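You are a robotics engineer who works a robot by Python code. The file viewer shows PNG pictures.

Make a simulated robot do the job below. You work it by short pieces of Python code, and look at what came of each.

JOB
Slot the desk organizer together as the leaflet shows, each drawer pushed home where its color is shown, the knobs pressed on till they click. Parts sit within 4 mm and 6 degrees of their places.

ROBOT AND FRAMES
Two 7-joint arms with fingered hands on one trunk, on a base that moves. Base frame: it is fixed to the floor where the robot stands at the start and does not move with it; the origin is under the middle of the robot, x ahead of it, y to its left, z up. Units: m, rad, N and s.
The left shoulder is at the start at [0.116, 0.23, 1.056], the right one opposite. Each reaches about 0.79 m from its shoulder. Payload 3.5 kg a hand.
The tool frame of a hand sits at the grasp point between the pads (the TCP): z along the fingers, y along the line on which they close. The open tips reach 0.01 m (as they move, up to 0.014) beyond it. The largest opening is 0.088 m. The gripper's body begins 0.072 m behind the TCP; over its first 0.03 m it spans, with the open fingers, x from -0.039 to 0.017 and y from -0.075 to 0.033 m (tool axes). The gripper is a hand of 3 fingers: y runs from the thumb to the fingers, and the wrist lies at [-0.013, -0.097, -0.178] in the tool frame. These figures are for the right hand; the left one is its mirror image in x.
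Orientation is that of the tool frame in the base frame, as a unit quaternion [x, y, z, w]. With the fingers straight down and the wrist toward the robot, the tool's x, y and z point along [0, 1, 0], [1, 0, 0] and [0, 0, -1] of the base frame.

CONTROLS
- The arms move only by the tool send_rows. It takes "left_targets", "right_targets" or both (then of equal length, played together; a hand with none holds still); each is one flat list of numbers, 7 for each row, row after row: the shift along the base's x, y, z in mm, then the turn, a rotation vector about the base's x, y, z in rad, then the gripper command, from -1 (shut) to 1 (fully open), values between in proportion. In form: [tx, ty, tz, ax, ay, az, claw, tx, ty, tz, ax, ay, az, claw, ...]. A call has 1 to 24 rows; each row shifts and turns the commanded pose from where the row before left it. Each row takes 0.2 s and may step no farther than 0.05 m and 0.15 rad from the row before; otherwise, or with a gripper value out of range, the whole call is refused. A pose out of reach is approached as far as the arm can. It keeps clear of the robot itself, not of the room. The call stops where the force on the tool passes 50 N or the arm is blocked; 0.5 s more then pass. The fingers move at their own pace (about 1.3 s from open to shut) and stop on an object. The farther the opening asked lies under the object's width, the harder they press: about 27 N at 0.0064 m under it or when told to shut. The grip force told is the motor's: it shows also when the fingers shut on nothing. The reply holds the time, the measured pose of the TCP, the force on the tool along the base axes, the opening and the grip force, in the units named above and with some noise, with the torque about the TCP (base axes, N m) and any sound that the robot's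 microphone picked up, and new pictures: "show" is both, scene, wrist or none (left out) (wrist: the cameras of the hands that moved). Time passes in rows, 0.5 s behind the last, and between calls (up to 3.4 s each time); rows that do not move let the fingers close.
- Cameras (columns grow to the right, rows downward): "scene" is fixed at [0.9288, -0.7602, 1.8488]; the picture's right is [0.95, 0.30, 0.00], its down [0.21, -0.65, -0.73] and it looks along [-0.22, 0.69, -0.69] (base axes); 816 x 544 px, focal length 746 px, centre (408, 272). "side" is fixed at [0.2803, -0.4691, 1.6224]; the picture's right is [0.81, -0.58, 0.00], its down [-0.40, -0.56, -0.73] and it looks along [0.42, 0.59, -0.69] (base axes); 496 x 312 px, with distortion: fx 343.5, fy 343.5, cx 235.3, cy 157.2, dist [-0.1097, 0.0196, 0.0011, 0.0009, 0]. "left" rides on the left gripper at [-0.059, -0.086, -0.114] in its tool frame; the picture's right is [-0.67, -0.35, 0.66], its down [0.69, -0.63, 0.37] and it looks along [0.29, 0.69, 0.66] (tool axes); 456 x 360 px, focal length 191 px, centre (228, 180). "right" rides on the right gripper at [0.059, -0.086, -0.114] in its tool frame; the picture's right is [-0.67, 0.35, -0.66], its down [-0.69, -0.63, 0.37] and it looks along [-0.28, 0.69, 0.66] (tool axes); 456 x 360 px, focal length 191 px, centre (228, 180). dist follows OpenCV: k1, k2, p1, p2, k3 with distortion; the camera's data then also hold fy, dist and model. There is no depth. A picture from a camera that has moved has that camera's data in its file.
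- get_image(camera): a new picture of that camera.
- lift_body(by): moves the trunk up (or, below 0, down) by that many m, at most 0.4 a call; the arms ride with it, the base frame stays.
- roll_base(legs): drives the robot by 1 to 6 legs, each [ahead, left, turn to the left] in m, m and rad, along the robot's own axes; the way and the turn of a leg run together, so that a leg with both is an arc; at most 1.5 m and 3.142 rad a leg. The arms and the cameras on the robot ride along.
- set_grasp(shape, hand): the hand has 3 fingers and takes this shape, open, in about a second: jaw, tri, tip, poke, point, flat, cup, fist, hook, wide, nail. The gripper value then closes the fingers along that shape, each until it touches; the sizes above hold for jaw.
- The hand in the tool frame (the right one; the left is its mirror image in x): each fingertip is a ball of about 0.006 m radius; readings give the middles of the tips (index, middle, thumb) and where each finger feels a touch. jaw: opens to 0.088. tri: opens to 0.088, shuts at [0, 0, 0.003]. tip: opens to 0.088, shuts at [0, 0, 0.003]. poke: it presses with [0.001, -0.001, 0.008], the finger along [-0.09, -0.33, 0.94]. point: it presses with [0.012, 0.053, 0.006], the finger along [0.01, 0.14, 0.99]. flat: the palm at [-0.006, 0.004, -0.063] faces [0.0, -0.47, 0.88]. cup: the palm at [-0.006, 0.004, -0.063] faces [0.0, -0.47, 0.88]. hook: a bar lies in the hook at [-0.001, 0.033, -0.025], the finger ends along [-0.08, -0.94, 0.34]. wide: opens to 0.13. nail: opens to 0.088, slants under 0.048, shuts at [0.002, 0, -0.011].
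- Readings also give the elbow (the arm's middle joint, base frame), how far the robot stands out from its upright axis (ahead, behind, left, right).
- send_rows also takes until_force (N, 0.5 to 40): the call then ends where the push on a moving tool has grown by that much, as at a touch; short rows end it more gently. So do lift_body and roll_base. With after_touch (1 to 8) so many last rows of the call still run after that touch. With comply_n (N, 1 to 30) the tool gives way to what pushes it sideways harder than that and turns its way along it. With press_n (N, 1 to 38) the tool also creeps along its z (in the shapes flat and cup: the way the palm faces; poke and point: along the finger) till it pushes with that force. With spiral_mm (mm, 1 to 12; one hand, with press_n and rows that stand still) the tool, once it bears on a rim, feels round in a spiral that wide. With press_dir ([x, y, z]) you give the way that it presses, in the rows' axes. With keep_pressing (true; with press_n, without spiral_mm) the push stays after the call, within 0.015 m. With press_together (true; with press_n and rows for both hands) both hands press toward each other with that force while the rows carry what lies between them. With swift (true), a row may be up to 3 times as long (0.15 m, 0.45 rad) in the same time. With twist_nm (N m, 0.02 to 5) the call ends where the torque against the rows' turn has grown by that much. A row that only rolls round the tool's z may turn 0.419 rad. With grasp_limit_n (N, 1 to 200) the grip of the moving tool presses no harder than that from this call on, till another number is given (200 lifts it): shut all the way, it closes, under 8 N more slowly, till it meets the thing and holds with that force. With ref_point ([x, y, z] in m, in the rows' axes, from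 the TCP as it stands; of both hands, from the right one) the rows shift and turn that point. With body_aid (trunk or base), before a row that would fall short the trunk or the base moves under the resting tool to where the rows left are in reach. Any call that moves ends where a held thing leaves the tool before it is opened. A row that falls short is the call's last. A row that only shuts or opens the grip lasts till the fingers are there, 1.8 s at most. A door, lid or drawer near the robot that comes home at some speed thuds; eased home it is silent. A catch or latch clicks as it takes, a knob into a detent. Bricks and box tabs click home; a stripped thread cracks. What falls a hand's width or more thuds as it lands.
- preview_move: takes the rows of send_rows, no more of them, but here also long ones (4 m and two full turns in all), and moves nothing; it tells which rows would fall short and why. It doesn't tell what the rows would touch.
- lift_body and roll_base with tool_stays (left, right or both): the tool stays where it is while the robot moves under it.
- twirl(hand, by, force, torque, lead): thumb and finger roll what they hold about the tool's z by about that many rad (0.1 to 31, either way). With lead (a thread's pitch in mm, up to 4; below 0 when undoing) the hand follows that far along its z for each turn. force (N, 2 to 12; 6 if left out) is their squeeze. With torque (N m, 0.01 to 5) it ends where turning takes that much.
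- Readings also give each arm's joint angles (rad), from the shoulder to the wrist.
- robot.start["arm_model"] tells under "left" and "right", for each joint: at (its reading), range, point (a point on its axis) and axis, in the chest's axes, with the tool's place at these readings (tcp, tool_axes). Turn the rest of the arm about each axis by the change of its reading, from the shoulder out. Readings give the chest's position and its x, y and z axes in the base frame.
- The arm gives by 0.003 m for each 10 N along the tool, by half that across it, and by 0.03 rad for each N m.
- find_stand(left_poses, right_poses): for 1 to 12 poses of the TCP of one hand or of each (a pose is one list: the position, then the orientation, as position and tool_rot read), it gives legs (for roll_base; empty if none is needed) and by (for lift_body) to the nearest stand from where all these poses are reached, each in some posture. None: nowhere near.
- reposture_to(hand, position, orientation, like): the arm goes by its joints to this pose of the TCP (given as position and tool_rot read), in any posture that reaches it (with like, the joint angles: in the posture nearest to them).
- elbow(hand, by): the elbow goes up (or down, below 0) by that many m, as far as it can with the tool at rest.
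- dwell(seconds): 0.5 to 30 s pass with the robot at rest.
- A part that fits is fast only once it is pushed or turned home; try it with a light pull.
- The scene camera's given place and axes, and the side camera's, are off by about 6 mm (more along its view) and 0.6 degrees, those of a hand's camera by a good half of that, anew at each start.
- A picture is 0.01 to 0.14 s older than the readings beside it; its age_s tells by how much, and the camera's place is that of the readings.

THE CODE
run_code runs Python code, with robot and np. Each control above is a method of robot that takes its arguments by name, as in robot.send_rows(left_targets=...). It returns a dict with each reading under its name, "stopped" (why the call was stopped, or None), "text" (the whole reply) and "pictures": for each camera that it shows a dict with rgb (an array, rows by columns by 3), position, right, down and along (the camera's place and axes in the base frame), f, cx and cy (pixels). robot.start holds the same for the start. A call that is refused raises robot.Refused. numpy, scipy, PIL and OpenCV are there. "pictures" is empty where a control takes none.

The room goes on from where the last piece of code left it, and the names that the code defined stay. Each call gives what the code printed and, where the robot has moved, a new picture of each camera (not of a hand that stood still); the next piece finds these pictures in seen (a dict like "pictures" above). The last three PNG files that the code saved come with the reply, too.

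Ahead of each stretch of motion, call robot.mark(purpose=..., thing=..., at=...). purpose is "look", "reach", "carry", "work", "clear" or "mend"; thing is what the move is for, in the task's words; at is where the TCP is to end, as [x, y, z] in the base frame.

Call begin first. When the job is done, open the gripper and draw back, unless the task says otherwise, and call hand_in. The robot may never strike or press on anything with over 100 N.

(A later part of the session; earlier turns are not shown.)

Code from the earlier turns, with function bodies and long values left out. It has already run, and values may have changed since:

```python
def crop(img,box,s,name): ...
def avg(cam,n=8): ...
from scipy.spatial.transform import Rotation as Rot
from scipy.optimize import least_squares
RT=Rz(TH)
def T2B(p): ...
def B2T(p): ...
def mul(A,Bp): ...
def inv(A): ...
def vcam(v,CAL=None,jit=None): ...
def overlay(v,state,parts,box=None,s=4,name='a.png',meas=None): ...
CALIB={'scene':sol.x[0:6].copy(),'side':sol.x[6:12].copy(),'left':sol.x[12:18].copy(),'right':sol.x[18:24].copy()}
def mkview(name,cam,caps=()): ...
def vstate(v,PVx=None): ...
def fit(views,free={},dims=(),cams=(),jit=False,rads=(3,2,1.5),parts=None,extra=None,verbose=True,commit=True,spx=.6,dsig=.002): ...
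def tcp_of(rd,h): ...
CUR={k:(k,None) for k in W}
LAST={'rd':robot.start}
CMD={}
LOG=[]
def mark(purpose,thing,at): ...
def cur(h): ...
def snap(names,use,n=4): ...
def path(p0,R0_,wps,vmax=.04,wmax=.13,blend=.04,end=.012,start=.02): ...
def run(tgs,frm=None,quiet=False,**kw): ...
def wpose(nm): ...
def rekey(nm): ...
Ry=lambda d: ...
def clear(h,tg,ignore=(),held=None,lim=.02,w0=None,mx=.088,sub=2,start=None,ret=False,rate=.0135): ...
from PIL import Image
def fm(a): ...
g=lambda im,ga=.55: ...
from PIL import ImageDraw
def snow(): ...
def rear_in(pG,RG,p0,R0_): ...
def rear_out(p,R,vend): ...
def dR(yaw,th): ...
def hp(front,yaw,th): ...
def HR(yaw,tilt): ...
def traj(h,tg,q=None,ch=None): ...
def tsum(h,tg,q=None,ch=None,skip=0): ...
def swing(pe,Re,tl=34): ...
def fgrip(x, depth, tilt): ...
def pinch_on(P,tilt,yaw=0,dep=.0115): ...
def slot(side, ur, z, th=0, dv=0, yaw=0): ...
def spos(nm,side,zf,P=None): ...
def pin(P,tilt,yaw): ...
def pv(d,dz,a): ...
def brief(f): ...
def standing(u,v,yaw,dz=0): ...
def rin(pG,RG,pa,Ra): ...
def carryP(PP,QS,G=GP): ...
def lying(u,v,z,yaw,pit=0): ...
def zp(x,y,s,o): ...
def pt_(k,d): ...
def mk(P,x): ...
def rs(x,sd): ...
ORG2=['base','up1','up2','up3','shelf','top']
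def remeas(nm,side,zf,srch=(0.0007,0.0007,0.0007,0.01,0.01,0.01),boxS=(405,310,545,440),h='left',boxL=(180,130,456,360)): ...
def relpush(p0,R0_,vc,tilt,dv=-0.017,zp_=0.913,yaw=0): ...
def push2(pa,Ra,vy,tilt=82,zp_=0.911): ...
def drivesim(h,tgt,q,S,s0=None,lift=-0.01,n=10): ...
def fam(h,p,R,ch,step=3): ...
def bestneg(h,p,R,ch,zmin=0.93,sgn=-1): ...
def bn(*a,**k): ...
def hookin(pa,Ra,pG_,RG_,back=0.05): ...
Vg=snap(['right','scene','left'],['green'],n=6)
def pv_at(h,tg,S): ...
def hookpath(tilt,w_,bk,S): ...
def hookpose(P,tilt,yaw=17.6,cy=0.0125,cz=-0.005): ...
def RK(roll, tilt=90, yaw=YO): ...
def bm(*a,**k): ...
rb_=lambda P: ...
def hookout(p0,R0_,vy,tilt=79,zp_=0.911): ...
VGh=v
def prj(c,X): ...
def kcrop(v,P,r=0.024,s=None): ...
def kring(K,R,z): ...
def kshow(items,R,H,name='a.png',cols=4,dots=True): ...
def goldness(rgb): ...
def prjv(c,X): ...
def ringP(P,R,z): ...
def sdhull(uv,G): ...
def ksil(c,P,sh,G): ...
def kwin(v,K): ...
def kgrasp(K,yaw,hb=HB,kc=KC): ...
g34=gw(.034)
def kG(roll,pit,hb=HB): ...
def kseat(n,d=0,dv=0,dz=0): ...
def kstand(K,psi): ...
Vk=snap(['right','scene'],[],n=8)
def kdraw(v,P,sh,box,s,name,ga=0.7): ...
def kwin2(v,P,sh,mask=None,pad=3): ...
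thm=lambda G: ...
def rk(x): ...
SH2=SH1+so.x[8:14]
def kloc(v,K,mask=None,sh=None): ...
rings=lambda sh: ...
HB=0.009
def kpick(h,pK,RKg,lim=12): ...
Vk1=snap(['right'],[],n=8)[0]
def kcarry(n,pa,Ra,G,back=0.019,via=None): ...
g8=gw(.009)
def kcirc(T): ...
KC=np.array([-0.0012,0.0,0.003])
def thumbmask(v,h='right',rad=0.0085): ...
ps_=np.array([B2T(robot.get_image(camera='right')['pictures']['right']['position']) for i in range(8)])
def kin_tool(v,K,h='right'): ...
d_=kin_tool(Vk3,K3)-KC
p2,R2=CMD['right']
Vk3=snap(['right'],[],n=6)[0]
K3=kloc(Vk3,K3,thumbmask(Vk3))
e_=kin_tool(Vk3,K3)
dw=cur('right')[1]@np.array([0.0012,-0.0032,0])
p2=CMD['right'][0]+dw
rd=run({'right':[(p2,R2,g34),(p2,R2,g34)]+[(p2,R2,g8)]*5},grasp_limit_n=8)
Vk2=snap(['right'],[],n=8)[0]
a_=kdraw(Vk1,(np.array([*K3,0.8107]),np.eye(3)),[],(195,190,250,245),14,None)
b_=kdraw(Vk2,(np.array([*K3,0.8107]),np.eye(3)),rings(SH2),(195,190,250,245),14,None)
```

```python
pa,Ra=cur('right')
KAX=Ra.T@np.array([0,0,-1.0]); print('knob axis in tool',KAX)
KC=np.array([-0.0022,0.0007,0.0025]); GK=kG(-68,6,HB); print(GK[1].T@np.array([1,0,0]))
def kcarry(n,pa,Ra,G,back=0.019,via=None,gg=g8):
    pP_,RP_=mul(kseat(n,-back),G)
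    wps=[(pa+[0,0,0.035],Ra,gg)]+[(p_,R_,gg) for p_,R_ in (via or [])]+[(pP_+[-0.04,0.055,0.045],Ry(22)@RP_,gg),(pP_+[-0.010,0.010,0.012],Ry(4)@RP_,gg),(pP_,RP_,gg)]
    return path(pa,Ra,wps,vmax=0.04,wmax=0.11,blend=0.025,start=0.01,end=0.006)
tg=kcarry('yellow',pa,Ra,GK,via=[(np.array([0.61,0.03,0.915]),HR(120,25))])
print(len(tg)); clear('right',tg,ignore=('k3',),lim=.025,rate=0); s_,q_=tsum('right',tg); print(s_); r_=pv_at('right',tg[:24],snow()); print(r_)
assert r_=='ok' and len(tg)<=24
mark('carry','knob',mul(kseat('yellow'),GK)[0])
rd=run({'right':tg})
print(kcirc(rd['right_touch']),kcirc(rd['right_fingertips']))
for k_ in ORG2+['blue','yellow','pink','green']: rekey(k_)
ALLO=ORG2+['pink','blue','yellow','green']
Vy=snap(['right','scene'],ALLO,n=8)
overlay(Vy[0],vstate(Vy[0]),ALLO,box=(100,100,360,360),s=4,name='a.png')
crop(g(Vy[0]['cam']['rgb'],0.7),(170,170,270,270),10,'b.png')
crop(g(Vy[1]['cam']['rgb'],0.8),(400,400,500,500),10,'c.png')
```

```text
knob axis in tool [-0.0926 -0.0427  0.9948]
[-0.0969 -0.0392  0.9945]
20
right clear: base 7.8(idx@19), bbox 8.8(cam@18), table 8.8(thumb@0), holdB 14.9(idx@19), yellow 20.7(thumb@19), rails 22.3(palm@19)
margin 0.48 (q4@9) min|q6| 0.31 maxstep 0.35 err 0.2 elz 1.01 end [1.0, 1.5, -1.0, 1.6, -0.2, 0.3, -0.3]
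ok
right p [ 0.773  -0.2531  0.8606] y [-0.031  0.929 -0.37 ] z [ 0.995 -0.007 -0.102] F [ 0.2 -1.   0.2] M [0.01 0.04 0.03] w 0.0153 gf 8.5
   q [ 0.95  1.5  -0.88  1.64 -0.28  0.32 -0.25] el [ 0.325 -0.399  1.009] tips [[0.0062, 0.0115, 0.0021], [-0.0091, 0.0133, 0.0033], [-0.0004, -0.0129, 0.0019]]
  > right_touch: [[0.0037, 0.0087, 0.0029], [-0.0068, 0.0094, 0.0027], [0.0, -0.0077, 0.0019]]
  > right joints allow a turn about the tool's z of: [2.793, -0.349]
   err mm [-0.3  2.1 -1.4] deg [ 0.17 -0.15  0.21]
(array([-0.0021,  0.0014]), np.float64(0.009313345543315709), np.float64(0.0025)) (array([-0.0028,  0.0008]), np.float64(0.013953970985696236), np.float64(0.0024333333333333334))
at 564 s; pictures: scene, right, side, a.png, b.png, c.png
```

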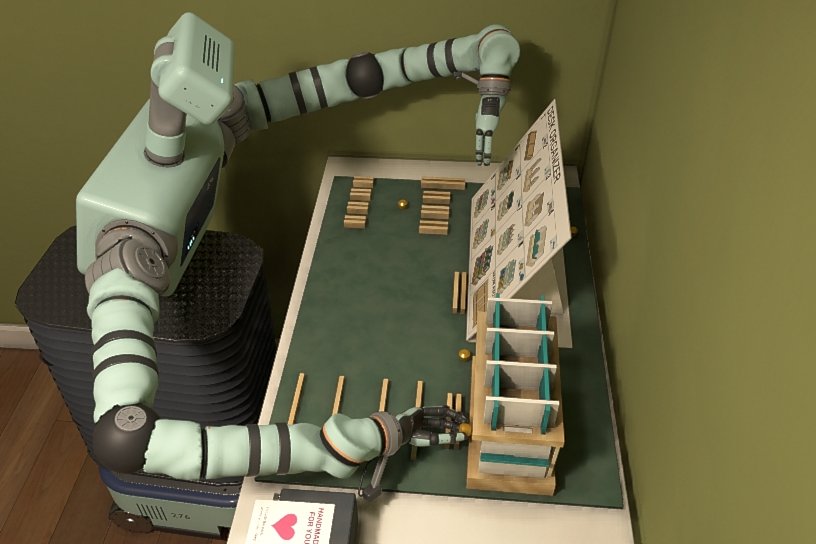

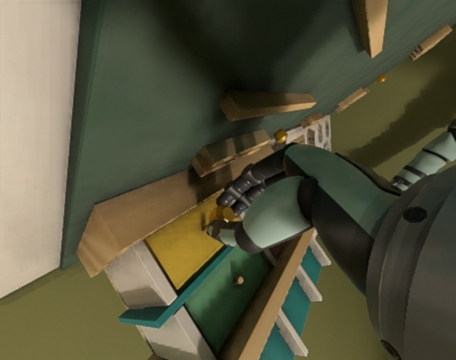

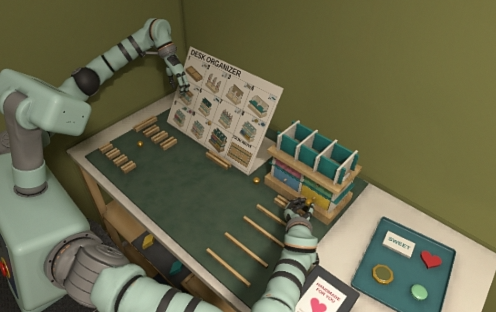

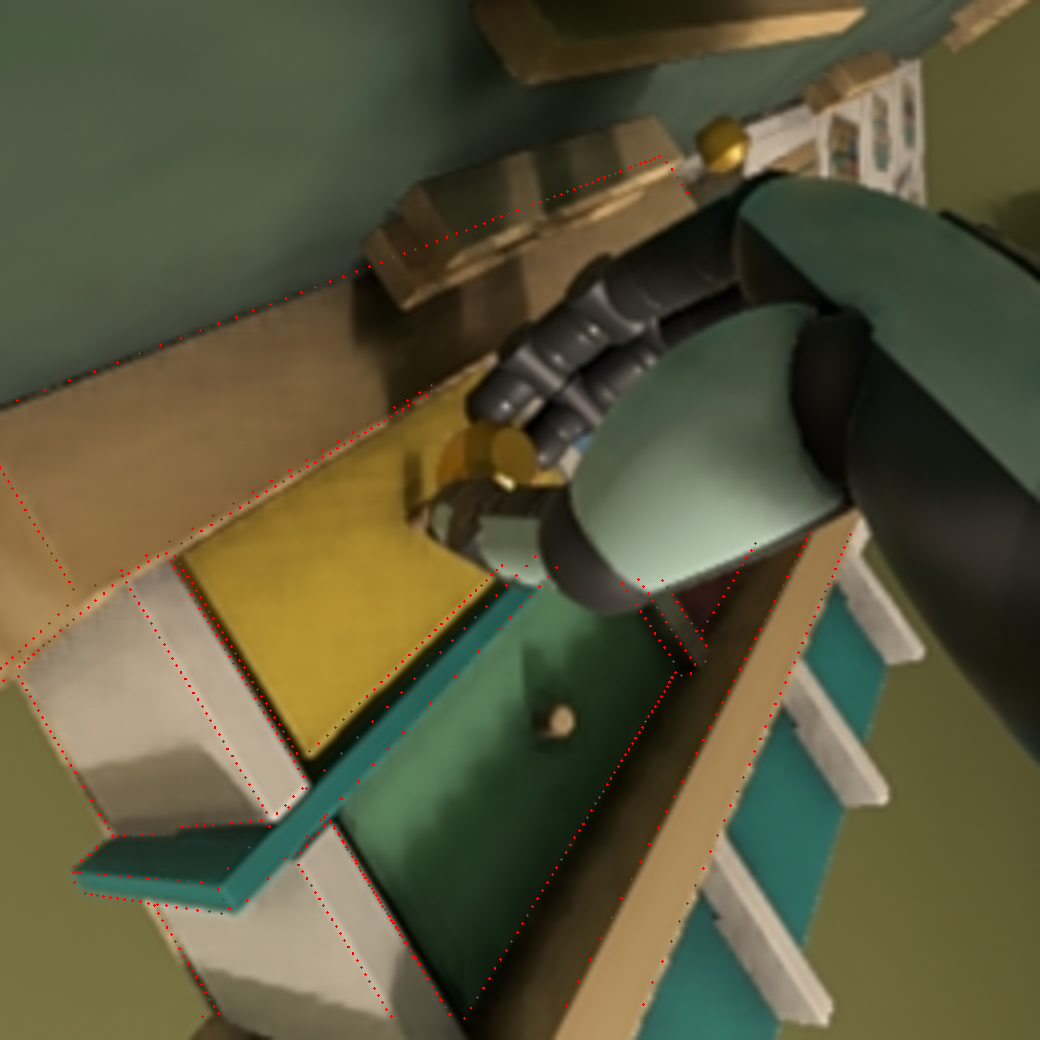

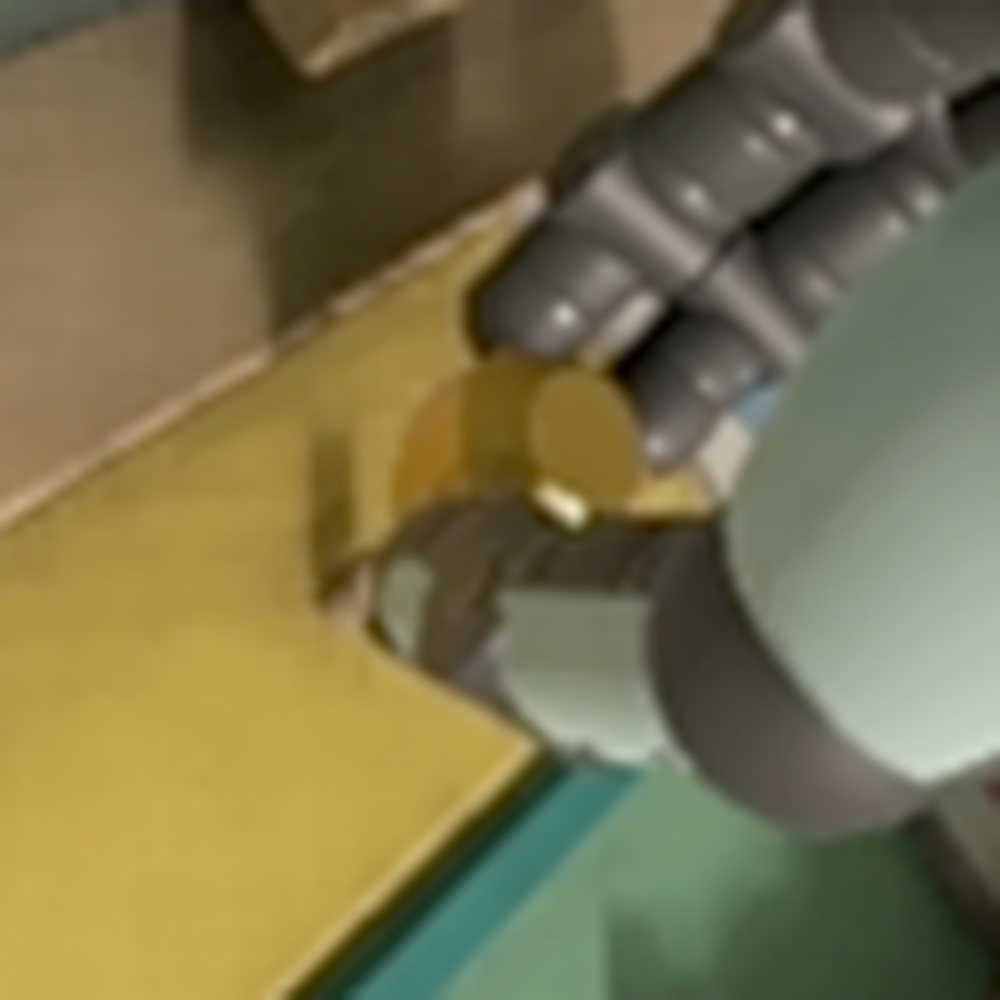

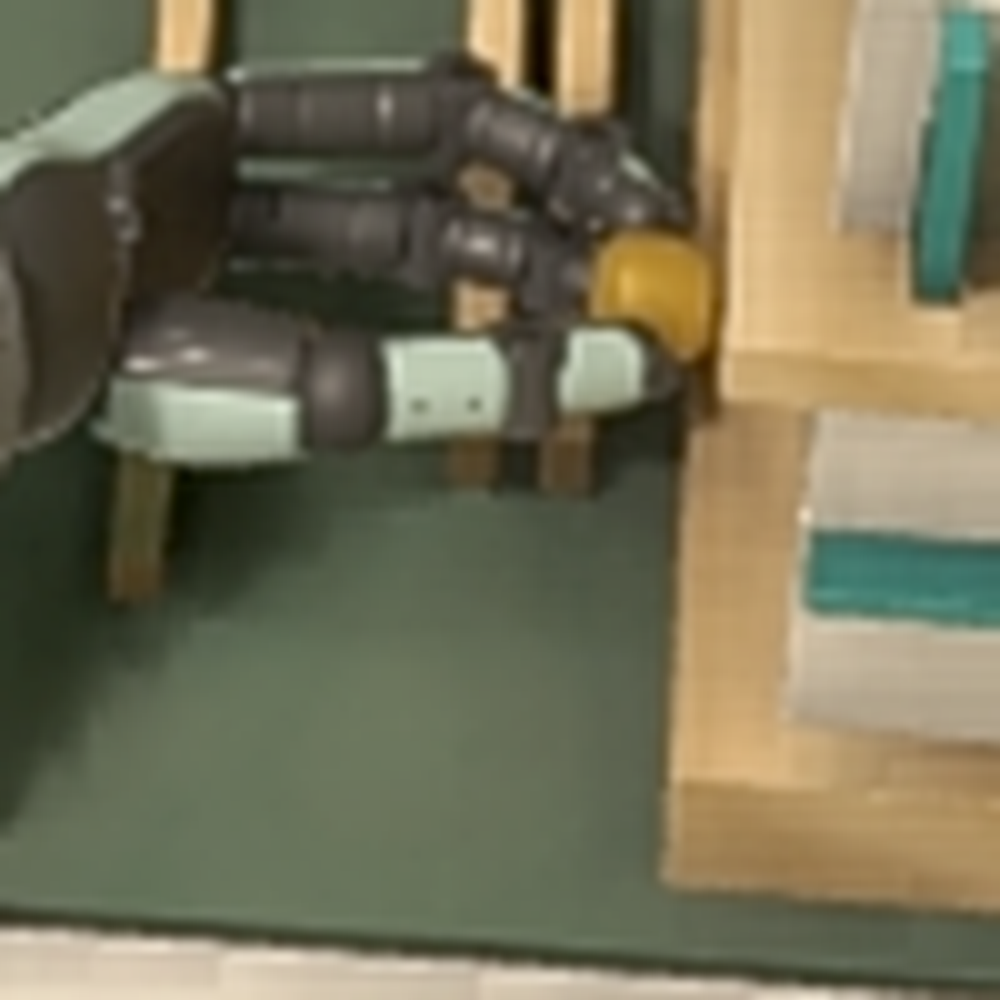

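```python
def orgfit(Vs,nms,sig=(0.001,0.001,0.0003,0.002,0.002,0.008)):
    fit(Vs,free={CUR[n][0]:sig for n in nms},rads=(2,1.5,1.2),jit=True)
    print('jit',np.round(Vs[0]['jit']*1000,1))
orgfit(Vy,['yellow','green'])
def tcp_vis(v,h='right'):
    # TCP pose implied by the fitted camera
    c1=vcam(v); v0=dict(v); v0['jit']=None; c0=vcam(v0)
    M=lambda c:(B2T(c['position']),RT.T@np.c_[c['right'],c['down'],c['along']])
    return mul(mul(M(c1),inv(M(c0))),cur(h))
Tv=tcp_vis(Vy[0]); print(Tv[0],cur('right')[0],CMD['right'][0])
Kin=inv(GK)   # knob (x = insertion) in tool
X2Z=Ry(-90)   # knob model z = -x
def kmodel(Pk): return (Pk[0],Pk[1]@X2Z)
print(X2Z[:,2])
def pegdraw(im,v,box,s,P,L=0.008,r=0.0026):
    c=vcam(v); d=ImageDraw.Draw(im)
    for z,col in ((0,'lime'),(L,'magenta')):
        for u_,w_ in prjv(c,ringP(kmodel(P),r,z))[::2]: x,y=(u_+.5-box[0])*s,(w_+.5-box[1])*s; d.ellipse([x-1.5,y-1.5,x+1.5,y+1.5],fill=col)
SHR=[(0.0079,0),(0.010,0.004),(0.010,0.0125),(0.0063,0.0165)]
def kshow2(Vs,Pk,boxL=(190,190,255,290),boxS=(445,408,485,448),pegs_=('yellow','green')):
    im=kdraw(Vs[0],kmodel(Pk),SHR,boxL,12,None)
    for n in pegs_: pegdraw(im,Vs[0],boxL,12,wpose(n))
    im.save('a.png')
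    im=kdraw(Vs[1],kmodel(Pk),SHR,boxS,22,None,ga=0.8); im.save('b.png')
Pk=mul(Tv,Kin); kshow2(Vy,Pk); print(mul(inv(wpose('yellow')),Pk)[0]*1000)
```

```text
views: [('right', 427, 0.23), ('scene', 290, 0.21)]
yellow#443 [ 0.8035 -0.2535  0.8637] rv [-0.  -0.  -0.7] moved [-0.5  0.5  0.2 -0.  -0.  -0. ] sd [0.7 0.4 0.2 0.1 0.1 0.4]
green#445 [ 0.8066 -0.2548  0.9167] rv [-0.   0.  -0.7] moved [ 0.8 -0.2 -0.1 -0.   0.  -0. ] sd [0.5 0.8 0.3 0.1 0.1 0.4]
jit [-0.2 -0.6 -0.4 -0.1  1.9 -0.1]
[ 0.7727 -0.2535  0.8598] [ 0.773  -0.2531  0.8606] [ 0.7733 -0.2551  0.862 ]
[-1. -0.  0.]
[-19.1314   1.1562  -2.3713]
at 564 s; pictures: a.png, b.png
```

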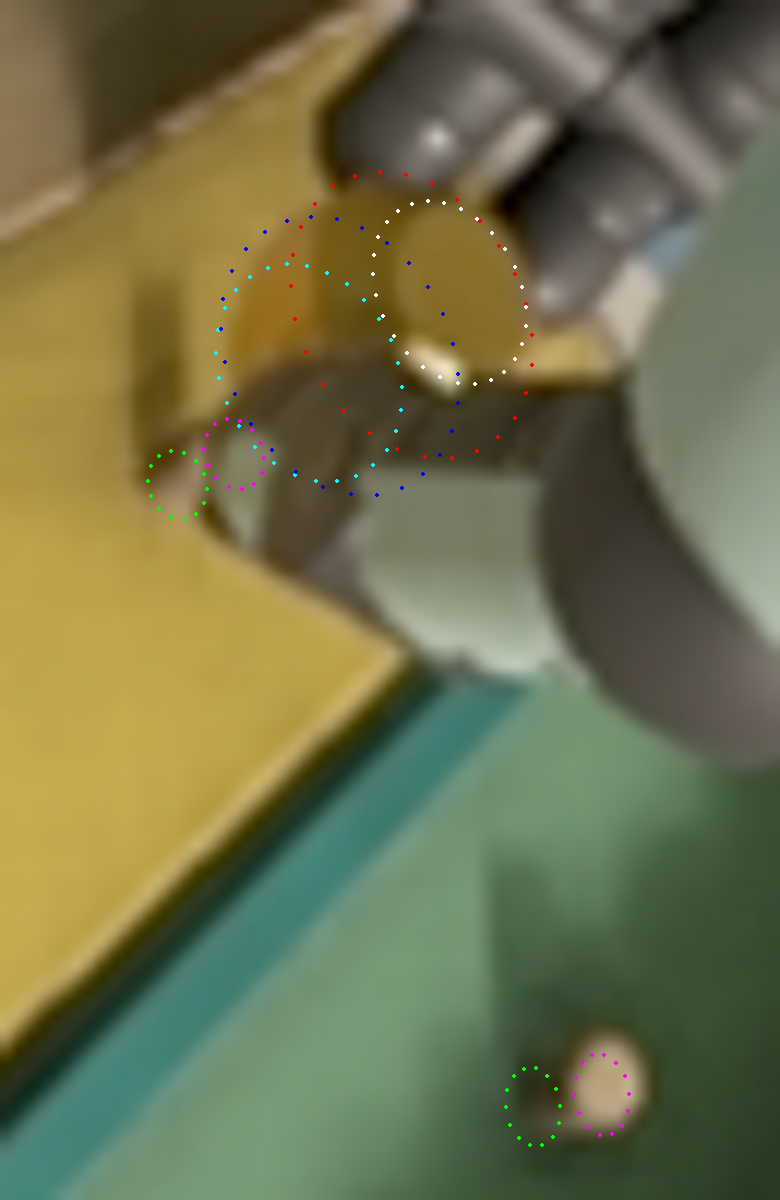

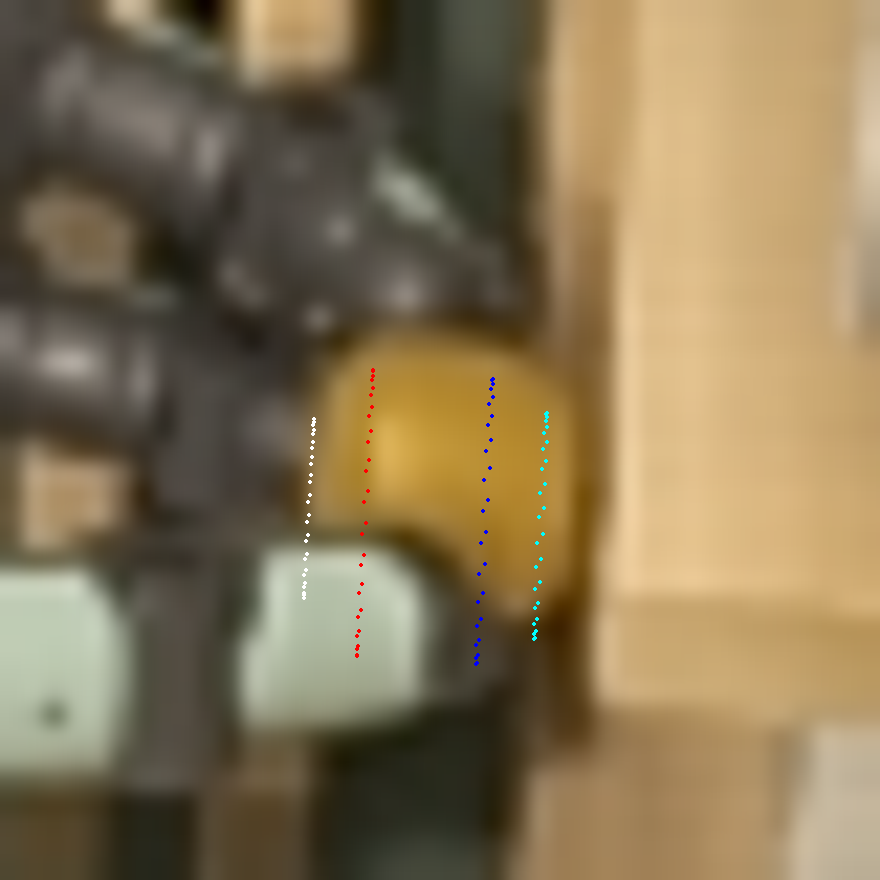

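```python
def tipdraw(im,v,box,s,T,h='right',r=0.006):
    c=vcam(v); d=ImageDraw.Draw(im)
    for t in LAST['rd'][h+'_fingertips']:
        X=T[0]+T[1]@np.array(t); uv=prjv(c,[X])[0]; dep=(T2B(X)-np.array(c['position']))@np.array(c['along']); rp=r/dep*c['f']*s
        x,y=(uv[0]+.5-box[0])*s,(uv[1]+.5-box[1])*s; d.ellipse([x-rp,y-rp,x+rp,y+rp],outline='yellow')
boxL=(195,190,250,250); boxS=(440,403,485,448)
im=kdraw(Vy[0],kmodel(Pk),[],boxL,16,None,ga=0.6); tipdraw(im,Vy[0],boxL,16,Tv); im.save('a.png')
im=kdraw(Vy[1],kmodel(Pk),[],boxS,20,None,ga=0.55); tipdraw(im,Vy[1],boxS,20,Tv); im.save('b.png')
overlay(Vy[1],vstate(Vy[1]),ALLO,box=(440,400,530,500),s=10,name='c.png')
print(CALIB)
```

```text
{'scene': array([-0.0028, -0.0005,  0.0035,  0.0036, -0.0088, -0.0158]), 'side': array([-0.001 , -0.0011, -0.0038, -0.0007, -0.0001,  0.0043]), 'left': array([-0.0027, -0.0007,  0.0055,  0.0008,  0.0038, -0.0025]), 'right': array([-0.0009,  0.0005, -0.0024, -0.0057,  0.0014,  0.0005])}
at 564 s; pictures: a.png, b.png, c.png
```

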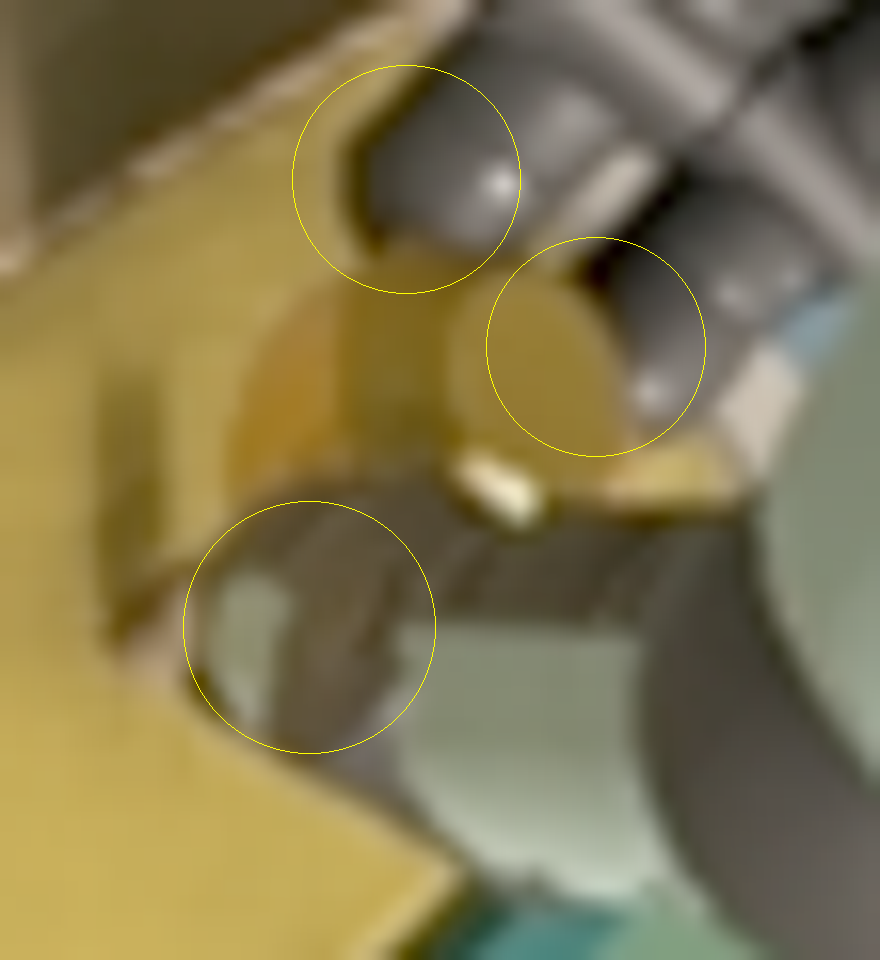

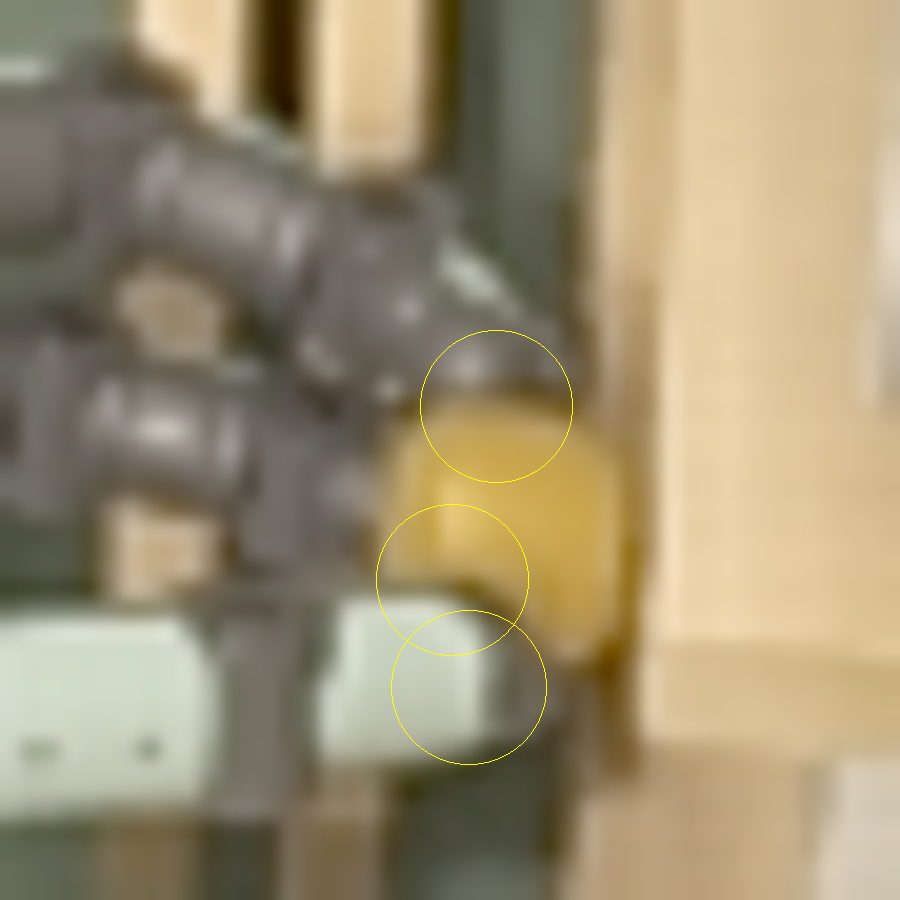

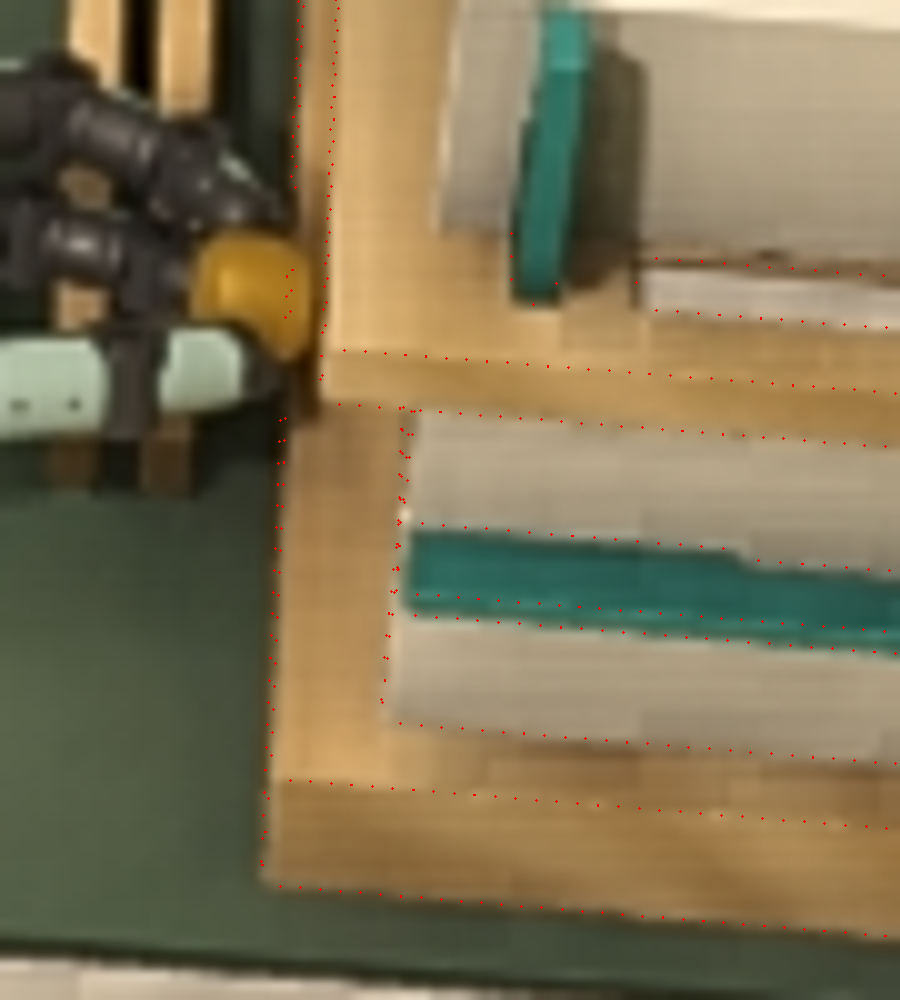

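```python
Pk=(Pk[0]+np.array([0.001,0.0021,0.00035]),Pk[1]); Kin=mul(inv(Tv),Pk); print(Kin[0])
def koff(n,Pk): return mul(inv(wpose(n)),Pk)[0]
def kmove(n,Pk,back,gg=g8,nrows=2,**kw):
    o=koff(n,Pk); d=wpose(n)[1]@(np.array([-back,0,0])-o); p,R=CMD['right']
    return run({'right':[(p+d*(i+1)/nrows,R,gg) for i in range(nrows)]},**kw)
def kmeas(n,**kw):
    for k_ in ALLO: rekey(k_)
    Vs=snap(['right','scene'],ALLO,n=8); orgfit(Vs,[n],sig=(0.0005,0.0005,0.0002,0.001,0.001,0.004))
    Tv=tcp_vis(Vs[0]); Pk=mul(Tv,Kin); print('knob rel peg',np.round(koff(n,Pk)*1000,1),'axis',np.round((wpose(n)[1].T@Pk[1])[:,0],3),'vis-cmd',np.round((Tv[0]-CMD['right'][0])*1000,1))
    kshow2(Vs,Pk,**kw); return Vs,Tv,Pk
rd=kmove('yellow',Pk,0.013)
Vy,Tv,Pk=kmeas('yellow')
```

```text
[-0.0043  0.0021  0.0124]
right p [ 0.7776 -0.2587  0.8641] y [-0.023  0.929 -0.37 ] z [ 0.995 -0.016 -0.103] F [-0.9  0.2  0.4] M [0.   0.01 0.  ] w 0.0153 gf 8.3
   q [ 0.98  1.5  -0.9   1.62 -0.29  0.34 -0.24] el [ 0.333 -0.398  1.009] tips [[0.0062, 0.0115, 0.0021], [-0.0091, 0.0133, 0.0033], [-0.0004, -0.0129, 0.0019]]
  > right_touch: [[0.0047, 0.0088, 0.0027], [-0.007, 0.0092, 0.0037], [0.0006, -0.0075, 0.0017]]
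  > right joints allow a turn about the tool's z of: [2.793, -0.349]
   err mm [-0.8 -0.3  0.1] deg [ 0.18 -0.09 -0.31]
views: [('right', 489, 0.24), ('scene', 292, 0.21)]
yellow#454 [ 0.8035 -0.2535  0.8637] rv [-0.  -0.  -0.7] moved [-0.  0. -0.  0.  0. -0.] sd [0.4 0.3 0.1 0.1 0.1 0.2]
jit [ 0.1  0.6 -0.5  1.5  0.1  0.5]
knob rel peg [-13.2  -2.6   3.1] axis [ 1.    -0.005  0.003] vis-cmd [-0.9 -0.9  0.9]
at 565 s; pictures: scene, right, side, a.png, b.png
```

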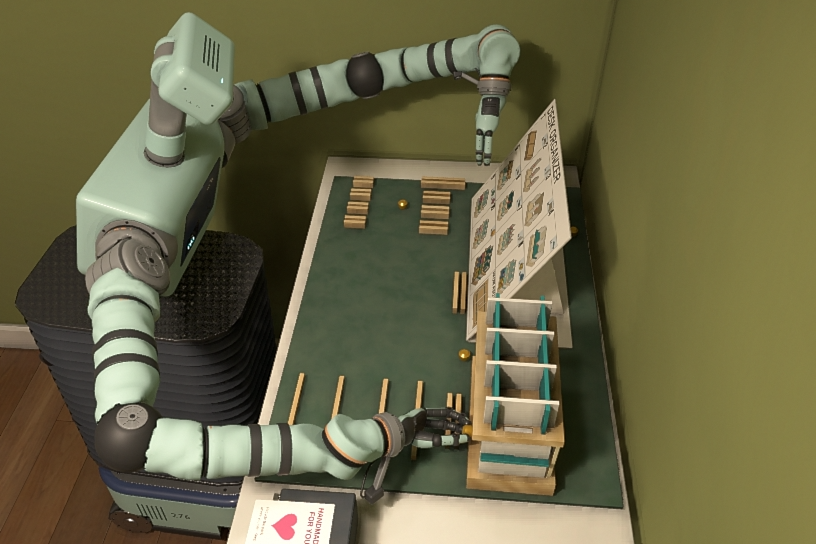

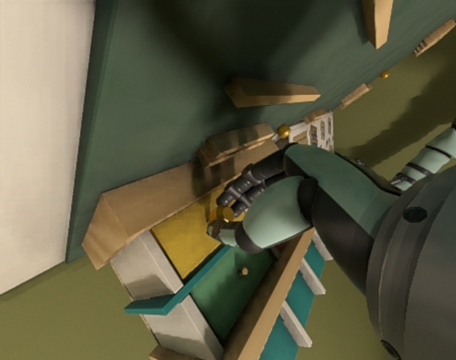

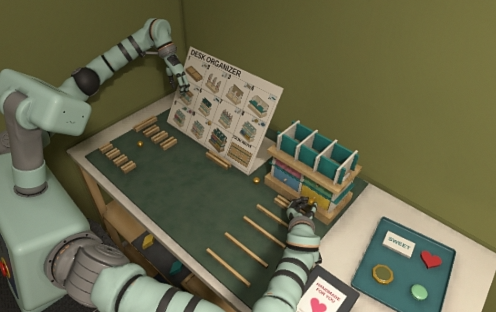

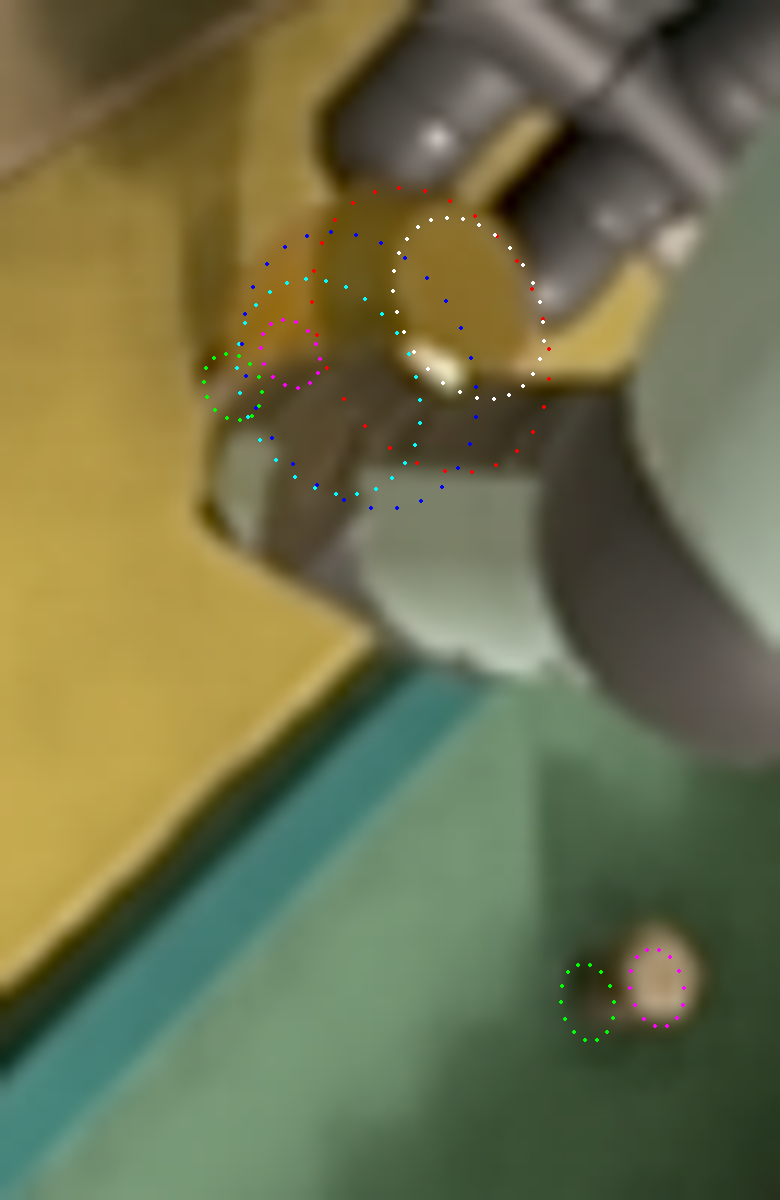

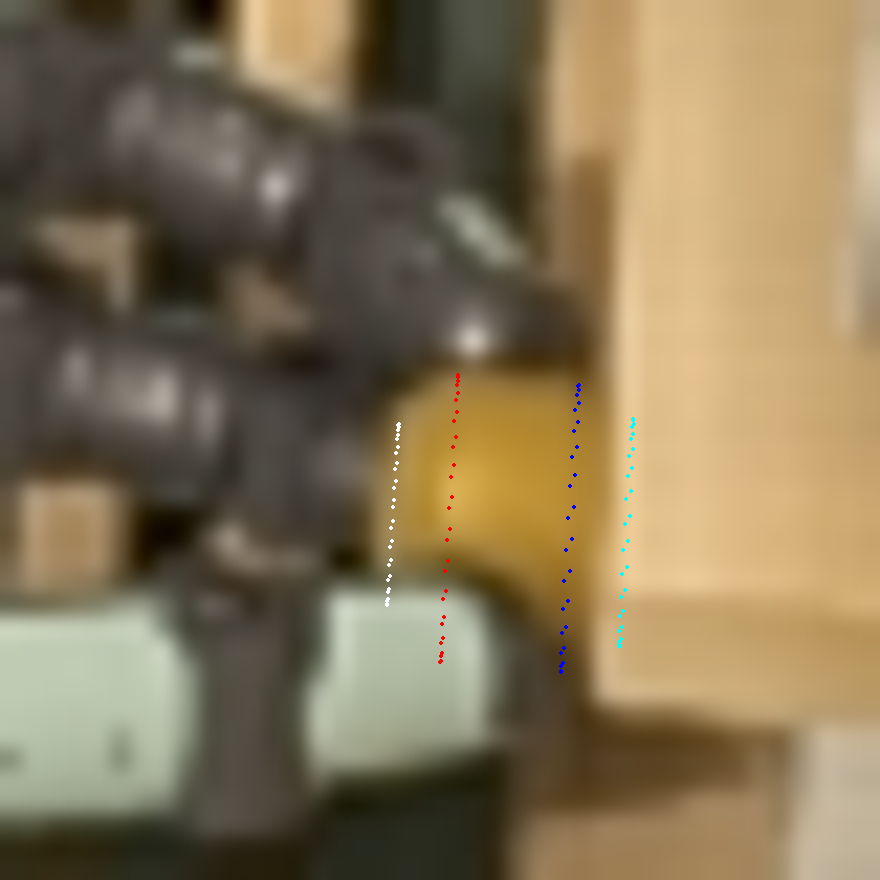

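```python
def kin_solve(Vs,Tv,Kin,disc,scn,touch):
    # disc: top-disc centre in the hand view; scn: (x of cap top, y of band centre) in the scene view
    cH,cS_=vcam(Vs[0]),vcam(Vs[1])
    def r(x):
        Ki=(Kin[0]+x,Kin[1]); P=mul(Tv,Ki); ax=P[1][:,0]
        o=list((prjv(cH,[P[0]-ax*0.0165])[0]-disc)/0.4)
        if scn is not None: o+=[(prjv(cS_,[P[0]-ax*0.0165])[0][0]-scn[0])/0.5,(prjv(cS_,[P[0]-ax*0.009])[0][1]-scn[1])/0.4]
        c=Ki[0]-Ki[1][:,0]*0.009
        return np.r_[o,(c[:2]-touch)/0.0008,x[2]/0.002]
    s=least_squares(r,np.zeros(3),x_scale=0.001); print('dx',np.round(s.x*1000,1),'res',np.round(s.fun,1))
    return (Kin[0]+s.x,Kin[1])
Kin=kin_solve(Vy,Tv,Kin,np.array([228.2,214.0]),(445+386/22-.5,408+521/22-.5),np.array([-0.0022,0.0011]))
print(Kin[0],Kin[0]-Kin[1][:,0]*0.009)
Pk=mul(Tv,Kin); print(koff('yellow',Pk)*1000)
rd=kmove('yellow',Pk,0.0115)
Vy,Tv,Pk=kmeas('yellow')
```

```text
dx [ 0.9 -0.  -0.5] res [ 0.2  0.5 -0.1  1.3 -0.4  1.7 -0.2]
[-0.0034  0.0021  0.0119] [-0.0025  0.0025  0.003 ]
[-13.7613  -2.9967   2.2986]
right p [ 0.7812 -0.255   0.8618] y [-0.034  0.925 -0.378] z [ 0.995 -0.005 -0.102] F [-0.2  0.1 -0.8] M [-0.02 -0.02  0.03] w 0.0154 gf 7.8
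   q [ 0.99  1.49 -0.92  1.61 -0.31  0.34 -0.23] el [ 0.332 -0.397  1.008] tips [[0.0062, 0.0115, 0.0021], [-0.0091, 0.0133, 0.0033], [0.0008, -0.013, 0.0012]]
  > right_touch: [[0.0035, 0.0086, 0.0029], [-0.0075, 0.0099, 0.003], [0.0001, -0.008, 0.0024]]
  > right joints allow a turn about the tool's z of: [2.793, -0.349]
   err mm [0.4 0.5 0.1] deg [-0.32 -0.15  0.41]
views: [('right', 441, 0.31), ('scene', 292, 0.2)]
yellow#464 [ 0.8034 -0.2532  0.8637] rv [-0.  -0.  -0.7] moved [-0.1  0.3 -0.   0.  -0.  -0. ] sd [0.4 0.3 0.1 0.1 0.1 0.2]
jit [-0.1  0.6 -0.9  2.2  0.9  0. ]
knob rel peg [-10.2   0.1  -0. ] axis [1.    0.006 0.004] vis-cmd [ 0.4 -0.6  0.8]
at 566 s; pictures: scene, right, side, a.png, b.png
```

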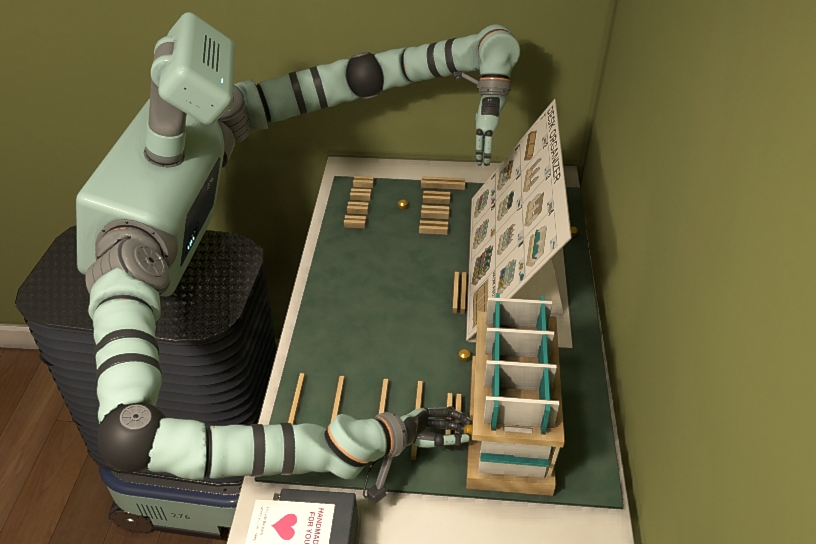

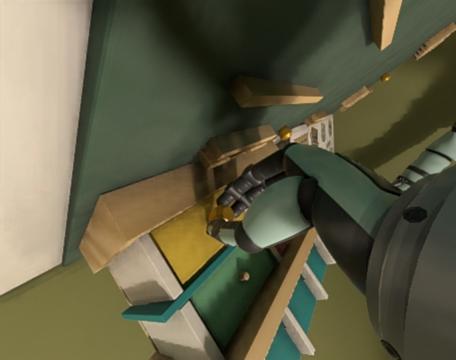

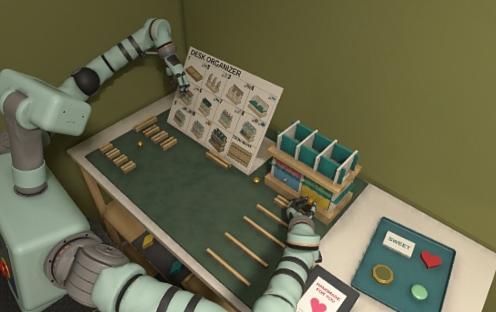

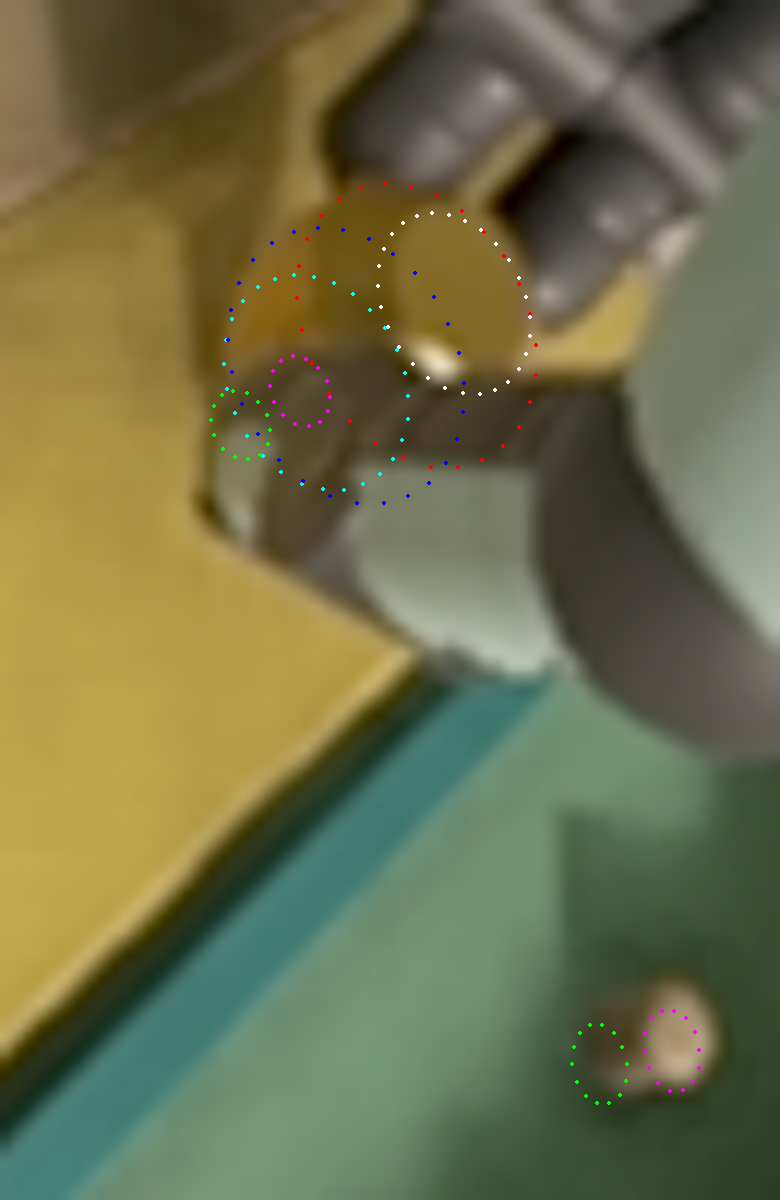

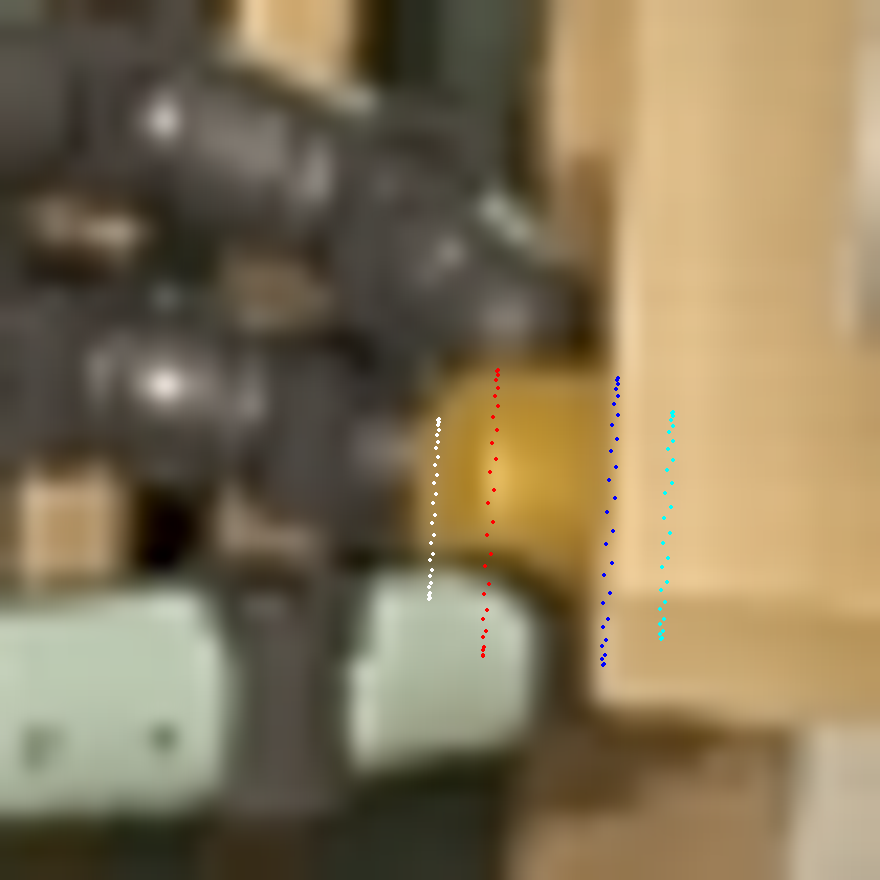

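```python
camM=lambda c:(B2T(c['position']),RT.T@np.c_[c['right'],c['down'],c['along']])
def camtool(v,h='right'):
    v0=dict(v); v0['jit']=None; return mul(inv(cur(h)),camM(vcam(v0)))
CT_=[camtool(Vy[0])]; print(CT_[0][0])
# nominal camera in tool, calibrated: average over stored views with their readings
def rd_at(t): return min([r for r in LOG if isinstance(r,dict) and 'time_s' in r and 'right_position' in r],key=lambda r:abs(r['time_s']-t))
Ls=[]
for v_ in [Vg[0],VGh,Vk[0],Vk1,Vk2,Vk3,Vy[0]]:
    v0=dict(v_); v0['jit']=None; Ls.append(mul(inv(tcp_of(rd_at(v_['t']),'right')),camM(vcam(v0))))
print(np.round([l[0]*1000 for l in Ls],1))
CT=(np.mean([l[0] for l in Ls],0),Rot.from_matrix([l[1] for l in Ls]).mean().as_matrix())
print(np.round([Rot.from_matrix(l[1]@CT[1].T).as_rotvec(degrees=True) for l in Ls],2).tolist())
def tcp_vis(v,h='right'): return mul(camM(vcam(v)),inv(CT))
Tv=tcp_vis(Vy[0])
Kin=kin_solve(Vy,Tv,Kin,np.array([228.2,214.0]),(445+425/22-.5,408+514/22-.5),np.array([-0.0022,0.0012]))
Pk=mul(Tv,Kin); print(Kin[0],koff('yellow',Pk)*1000,(Tv[0]-CMD['right'][0])*1000)
```

```text
[ 0.0594 -0.0859 -0.1163]
[[  61.8  -88.3 -113.7]
 [  58.7  -87.8 -115.3]
 [  59.8  -86.8 -114.8]
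 [  60.5  -86.7 -113.4]
 [  60.4  -85.9 -113.2]
 [  60.   -87.5 -114.1]
 [  59.4  -85.9 -116.3]]
[[-0.01, 0.07, 0.11], [-0.03, -0.07, -0.06], [-0.01, -0.09, 0.03], [-0.06, -0.09, -0.01], [0.04, -0.03, -0.07], [-0.15, -0.07, -0.05], [0.22, 0.28, 0.05]]
dx [ 0.4 -0.5  0.3] res [-0.1  0.4 -0.4  0.3  0.1  0.9  0.2]
[-0.003   0.0016  0.0122] [-11.1836   0.0566  -0.156 ] [-0.8932  0.0223  0.9429]
at 566 s; pictures: none, as the robot has not moved
```

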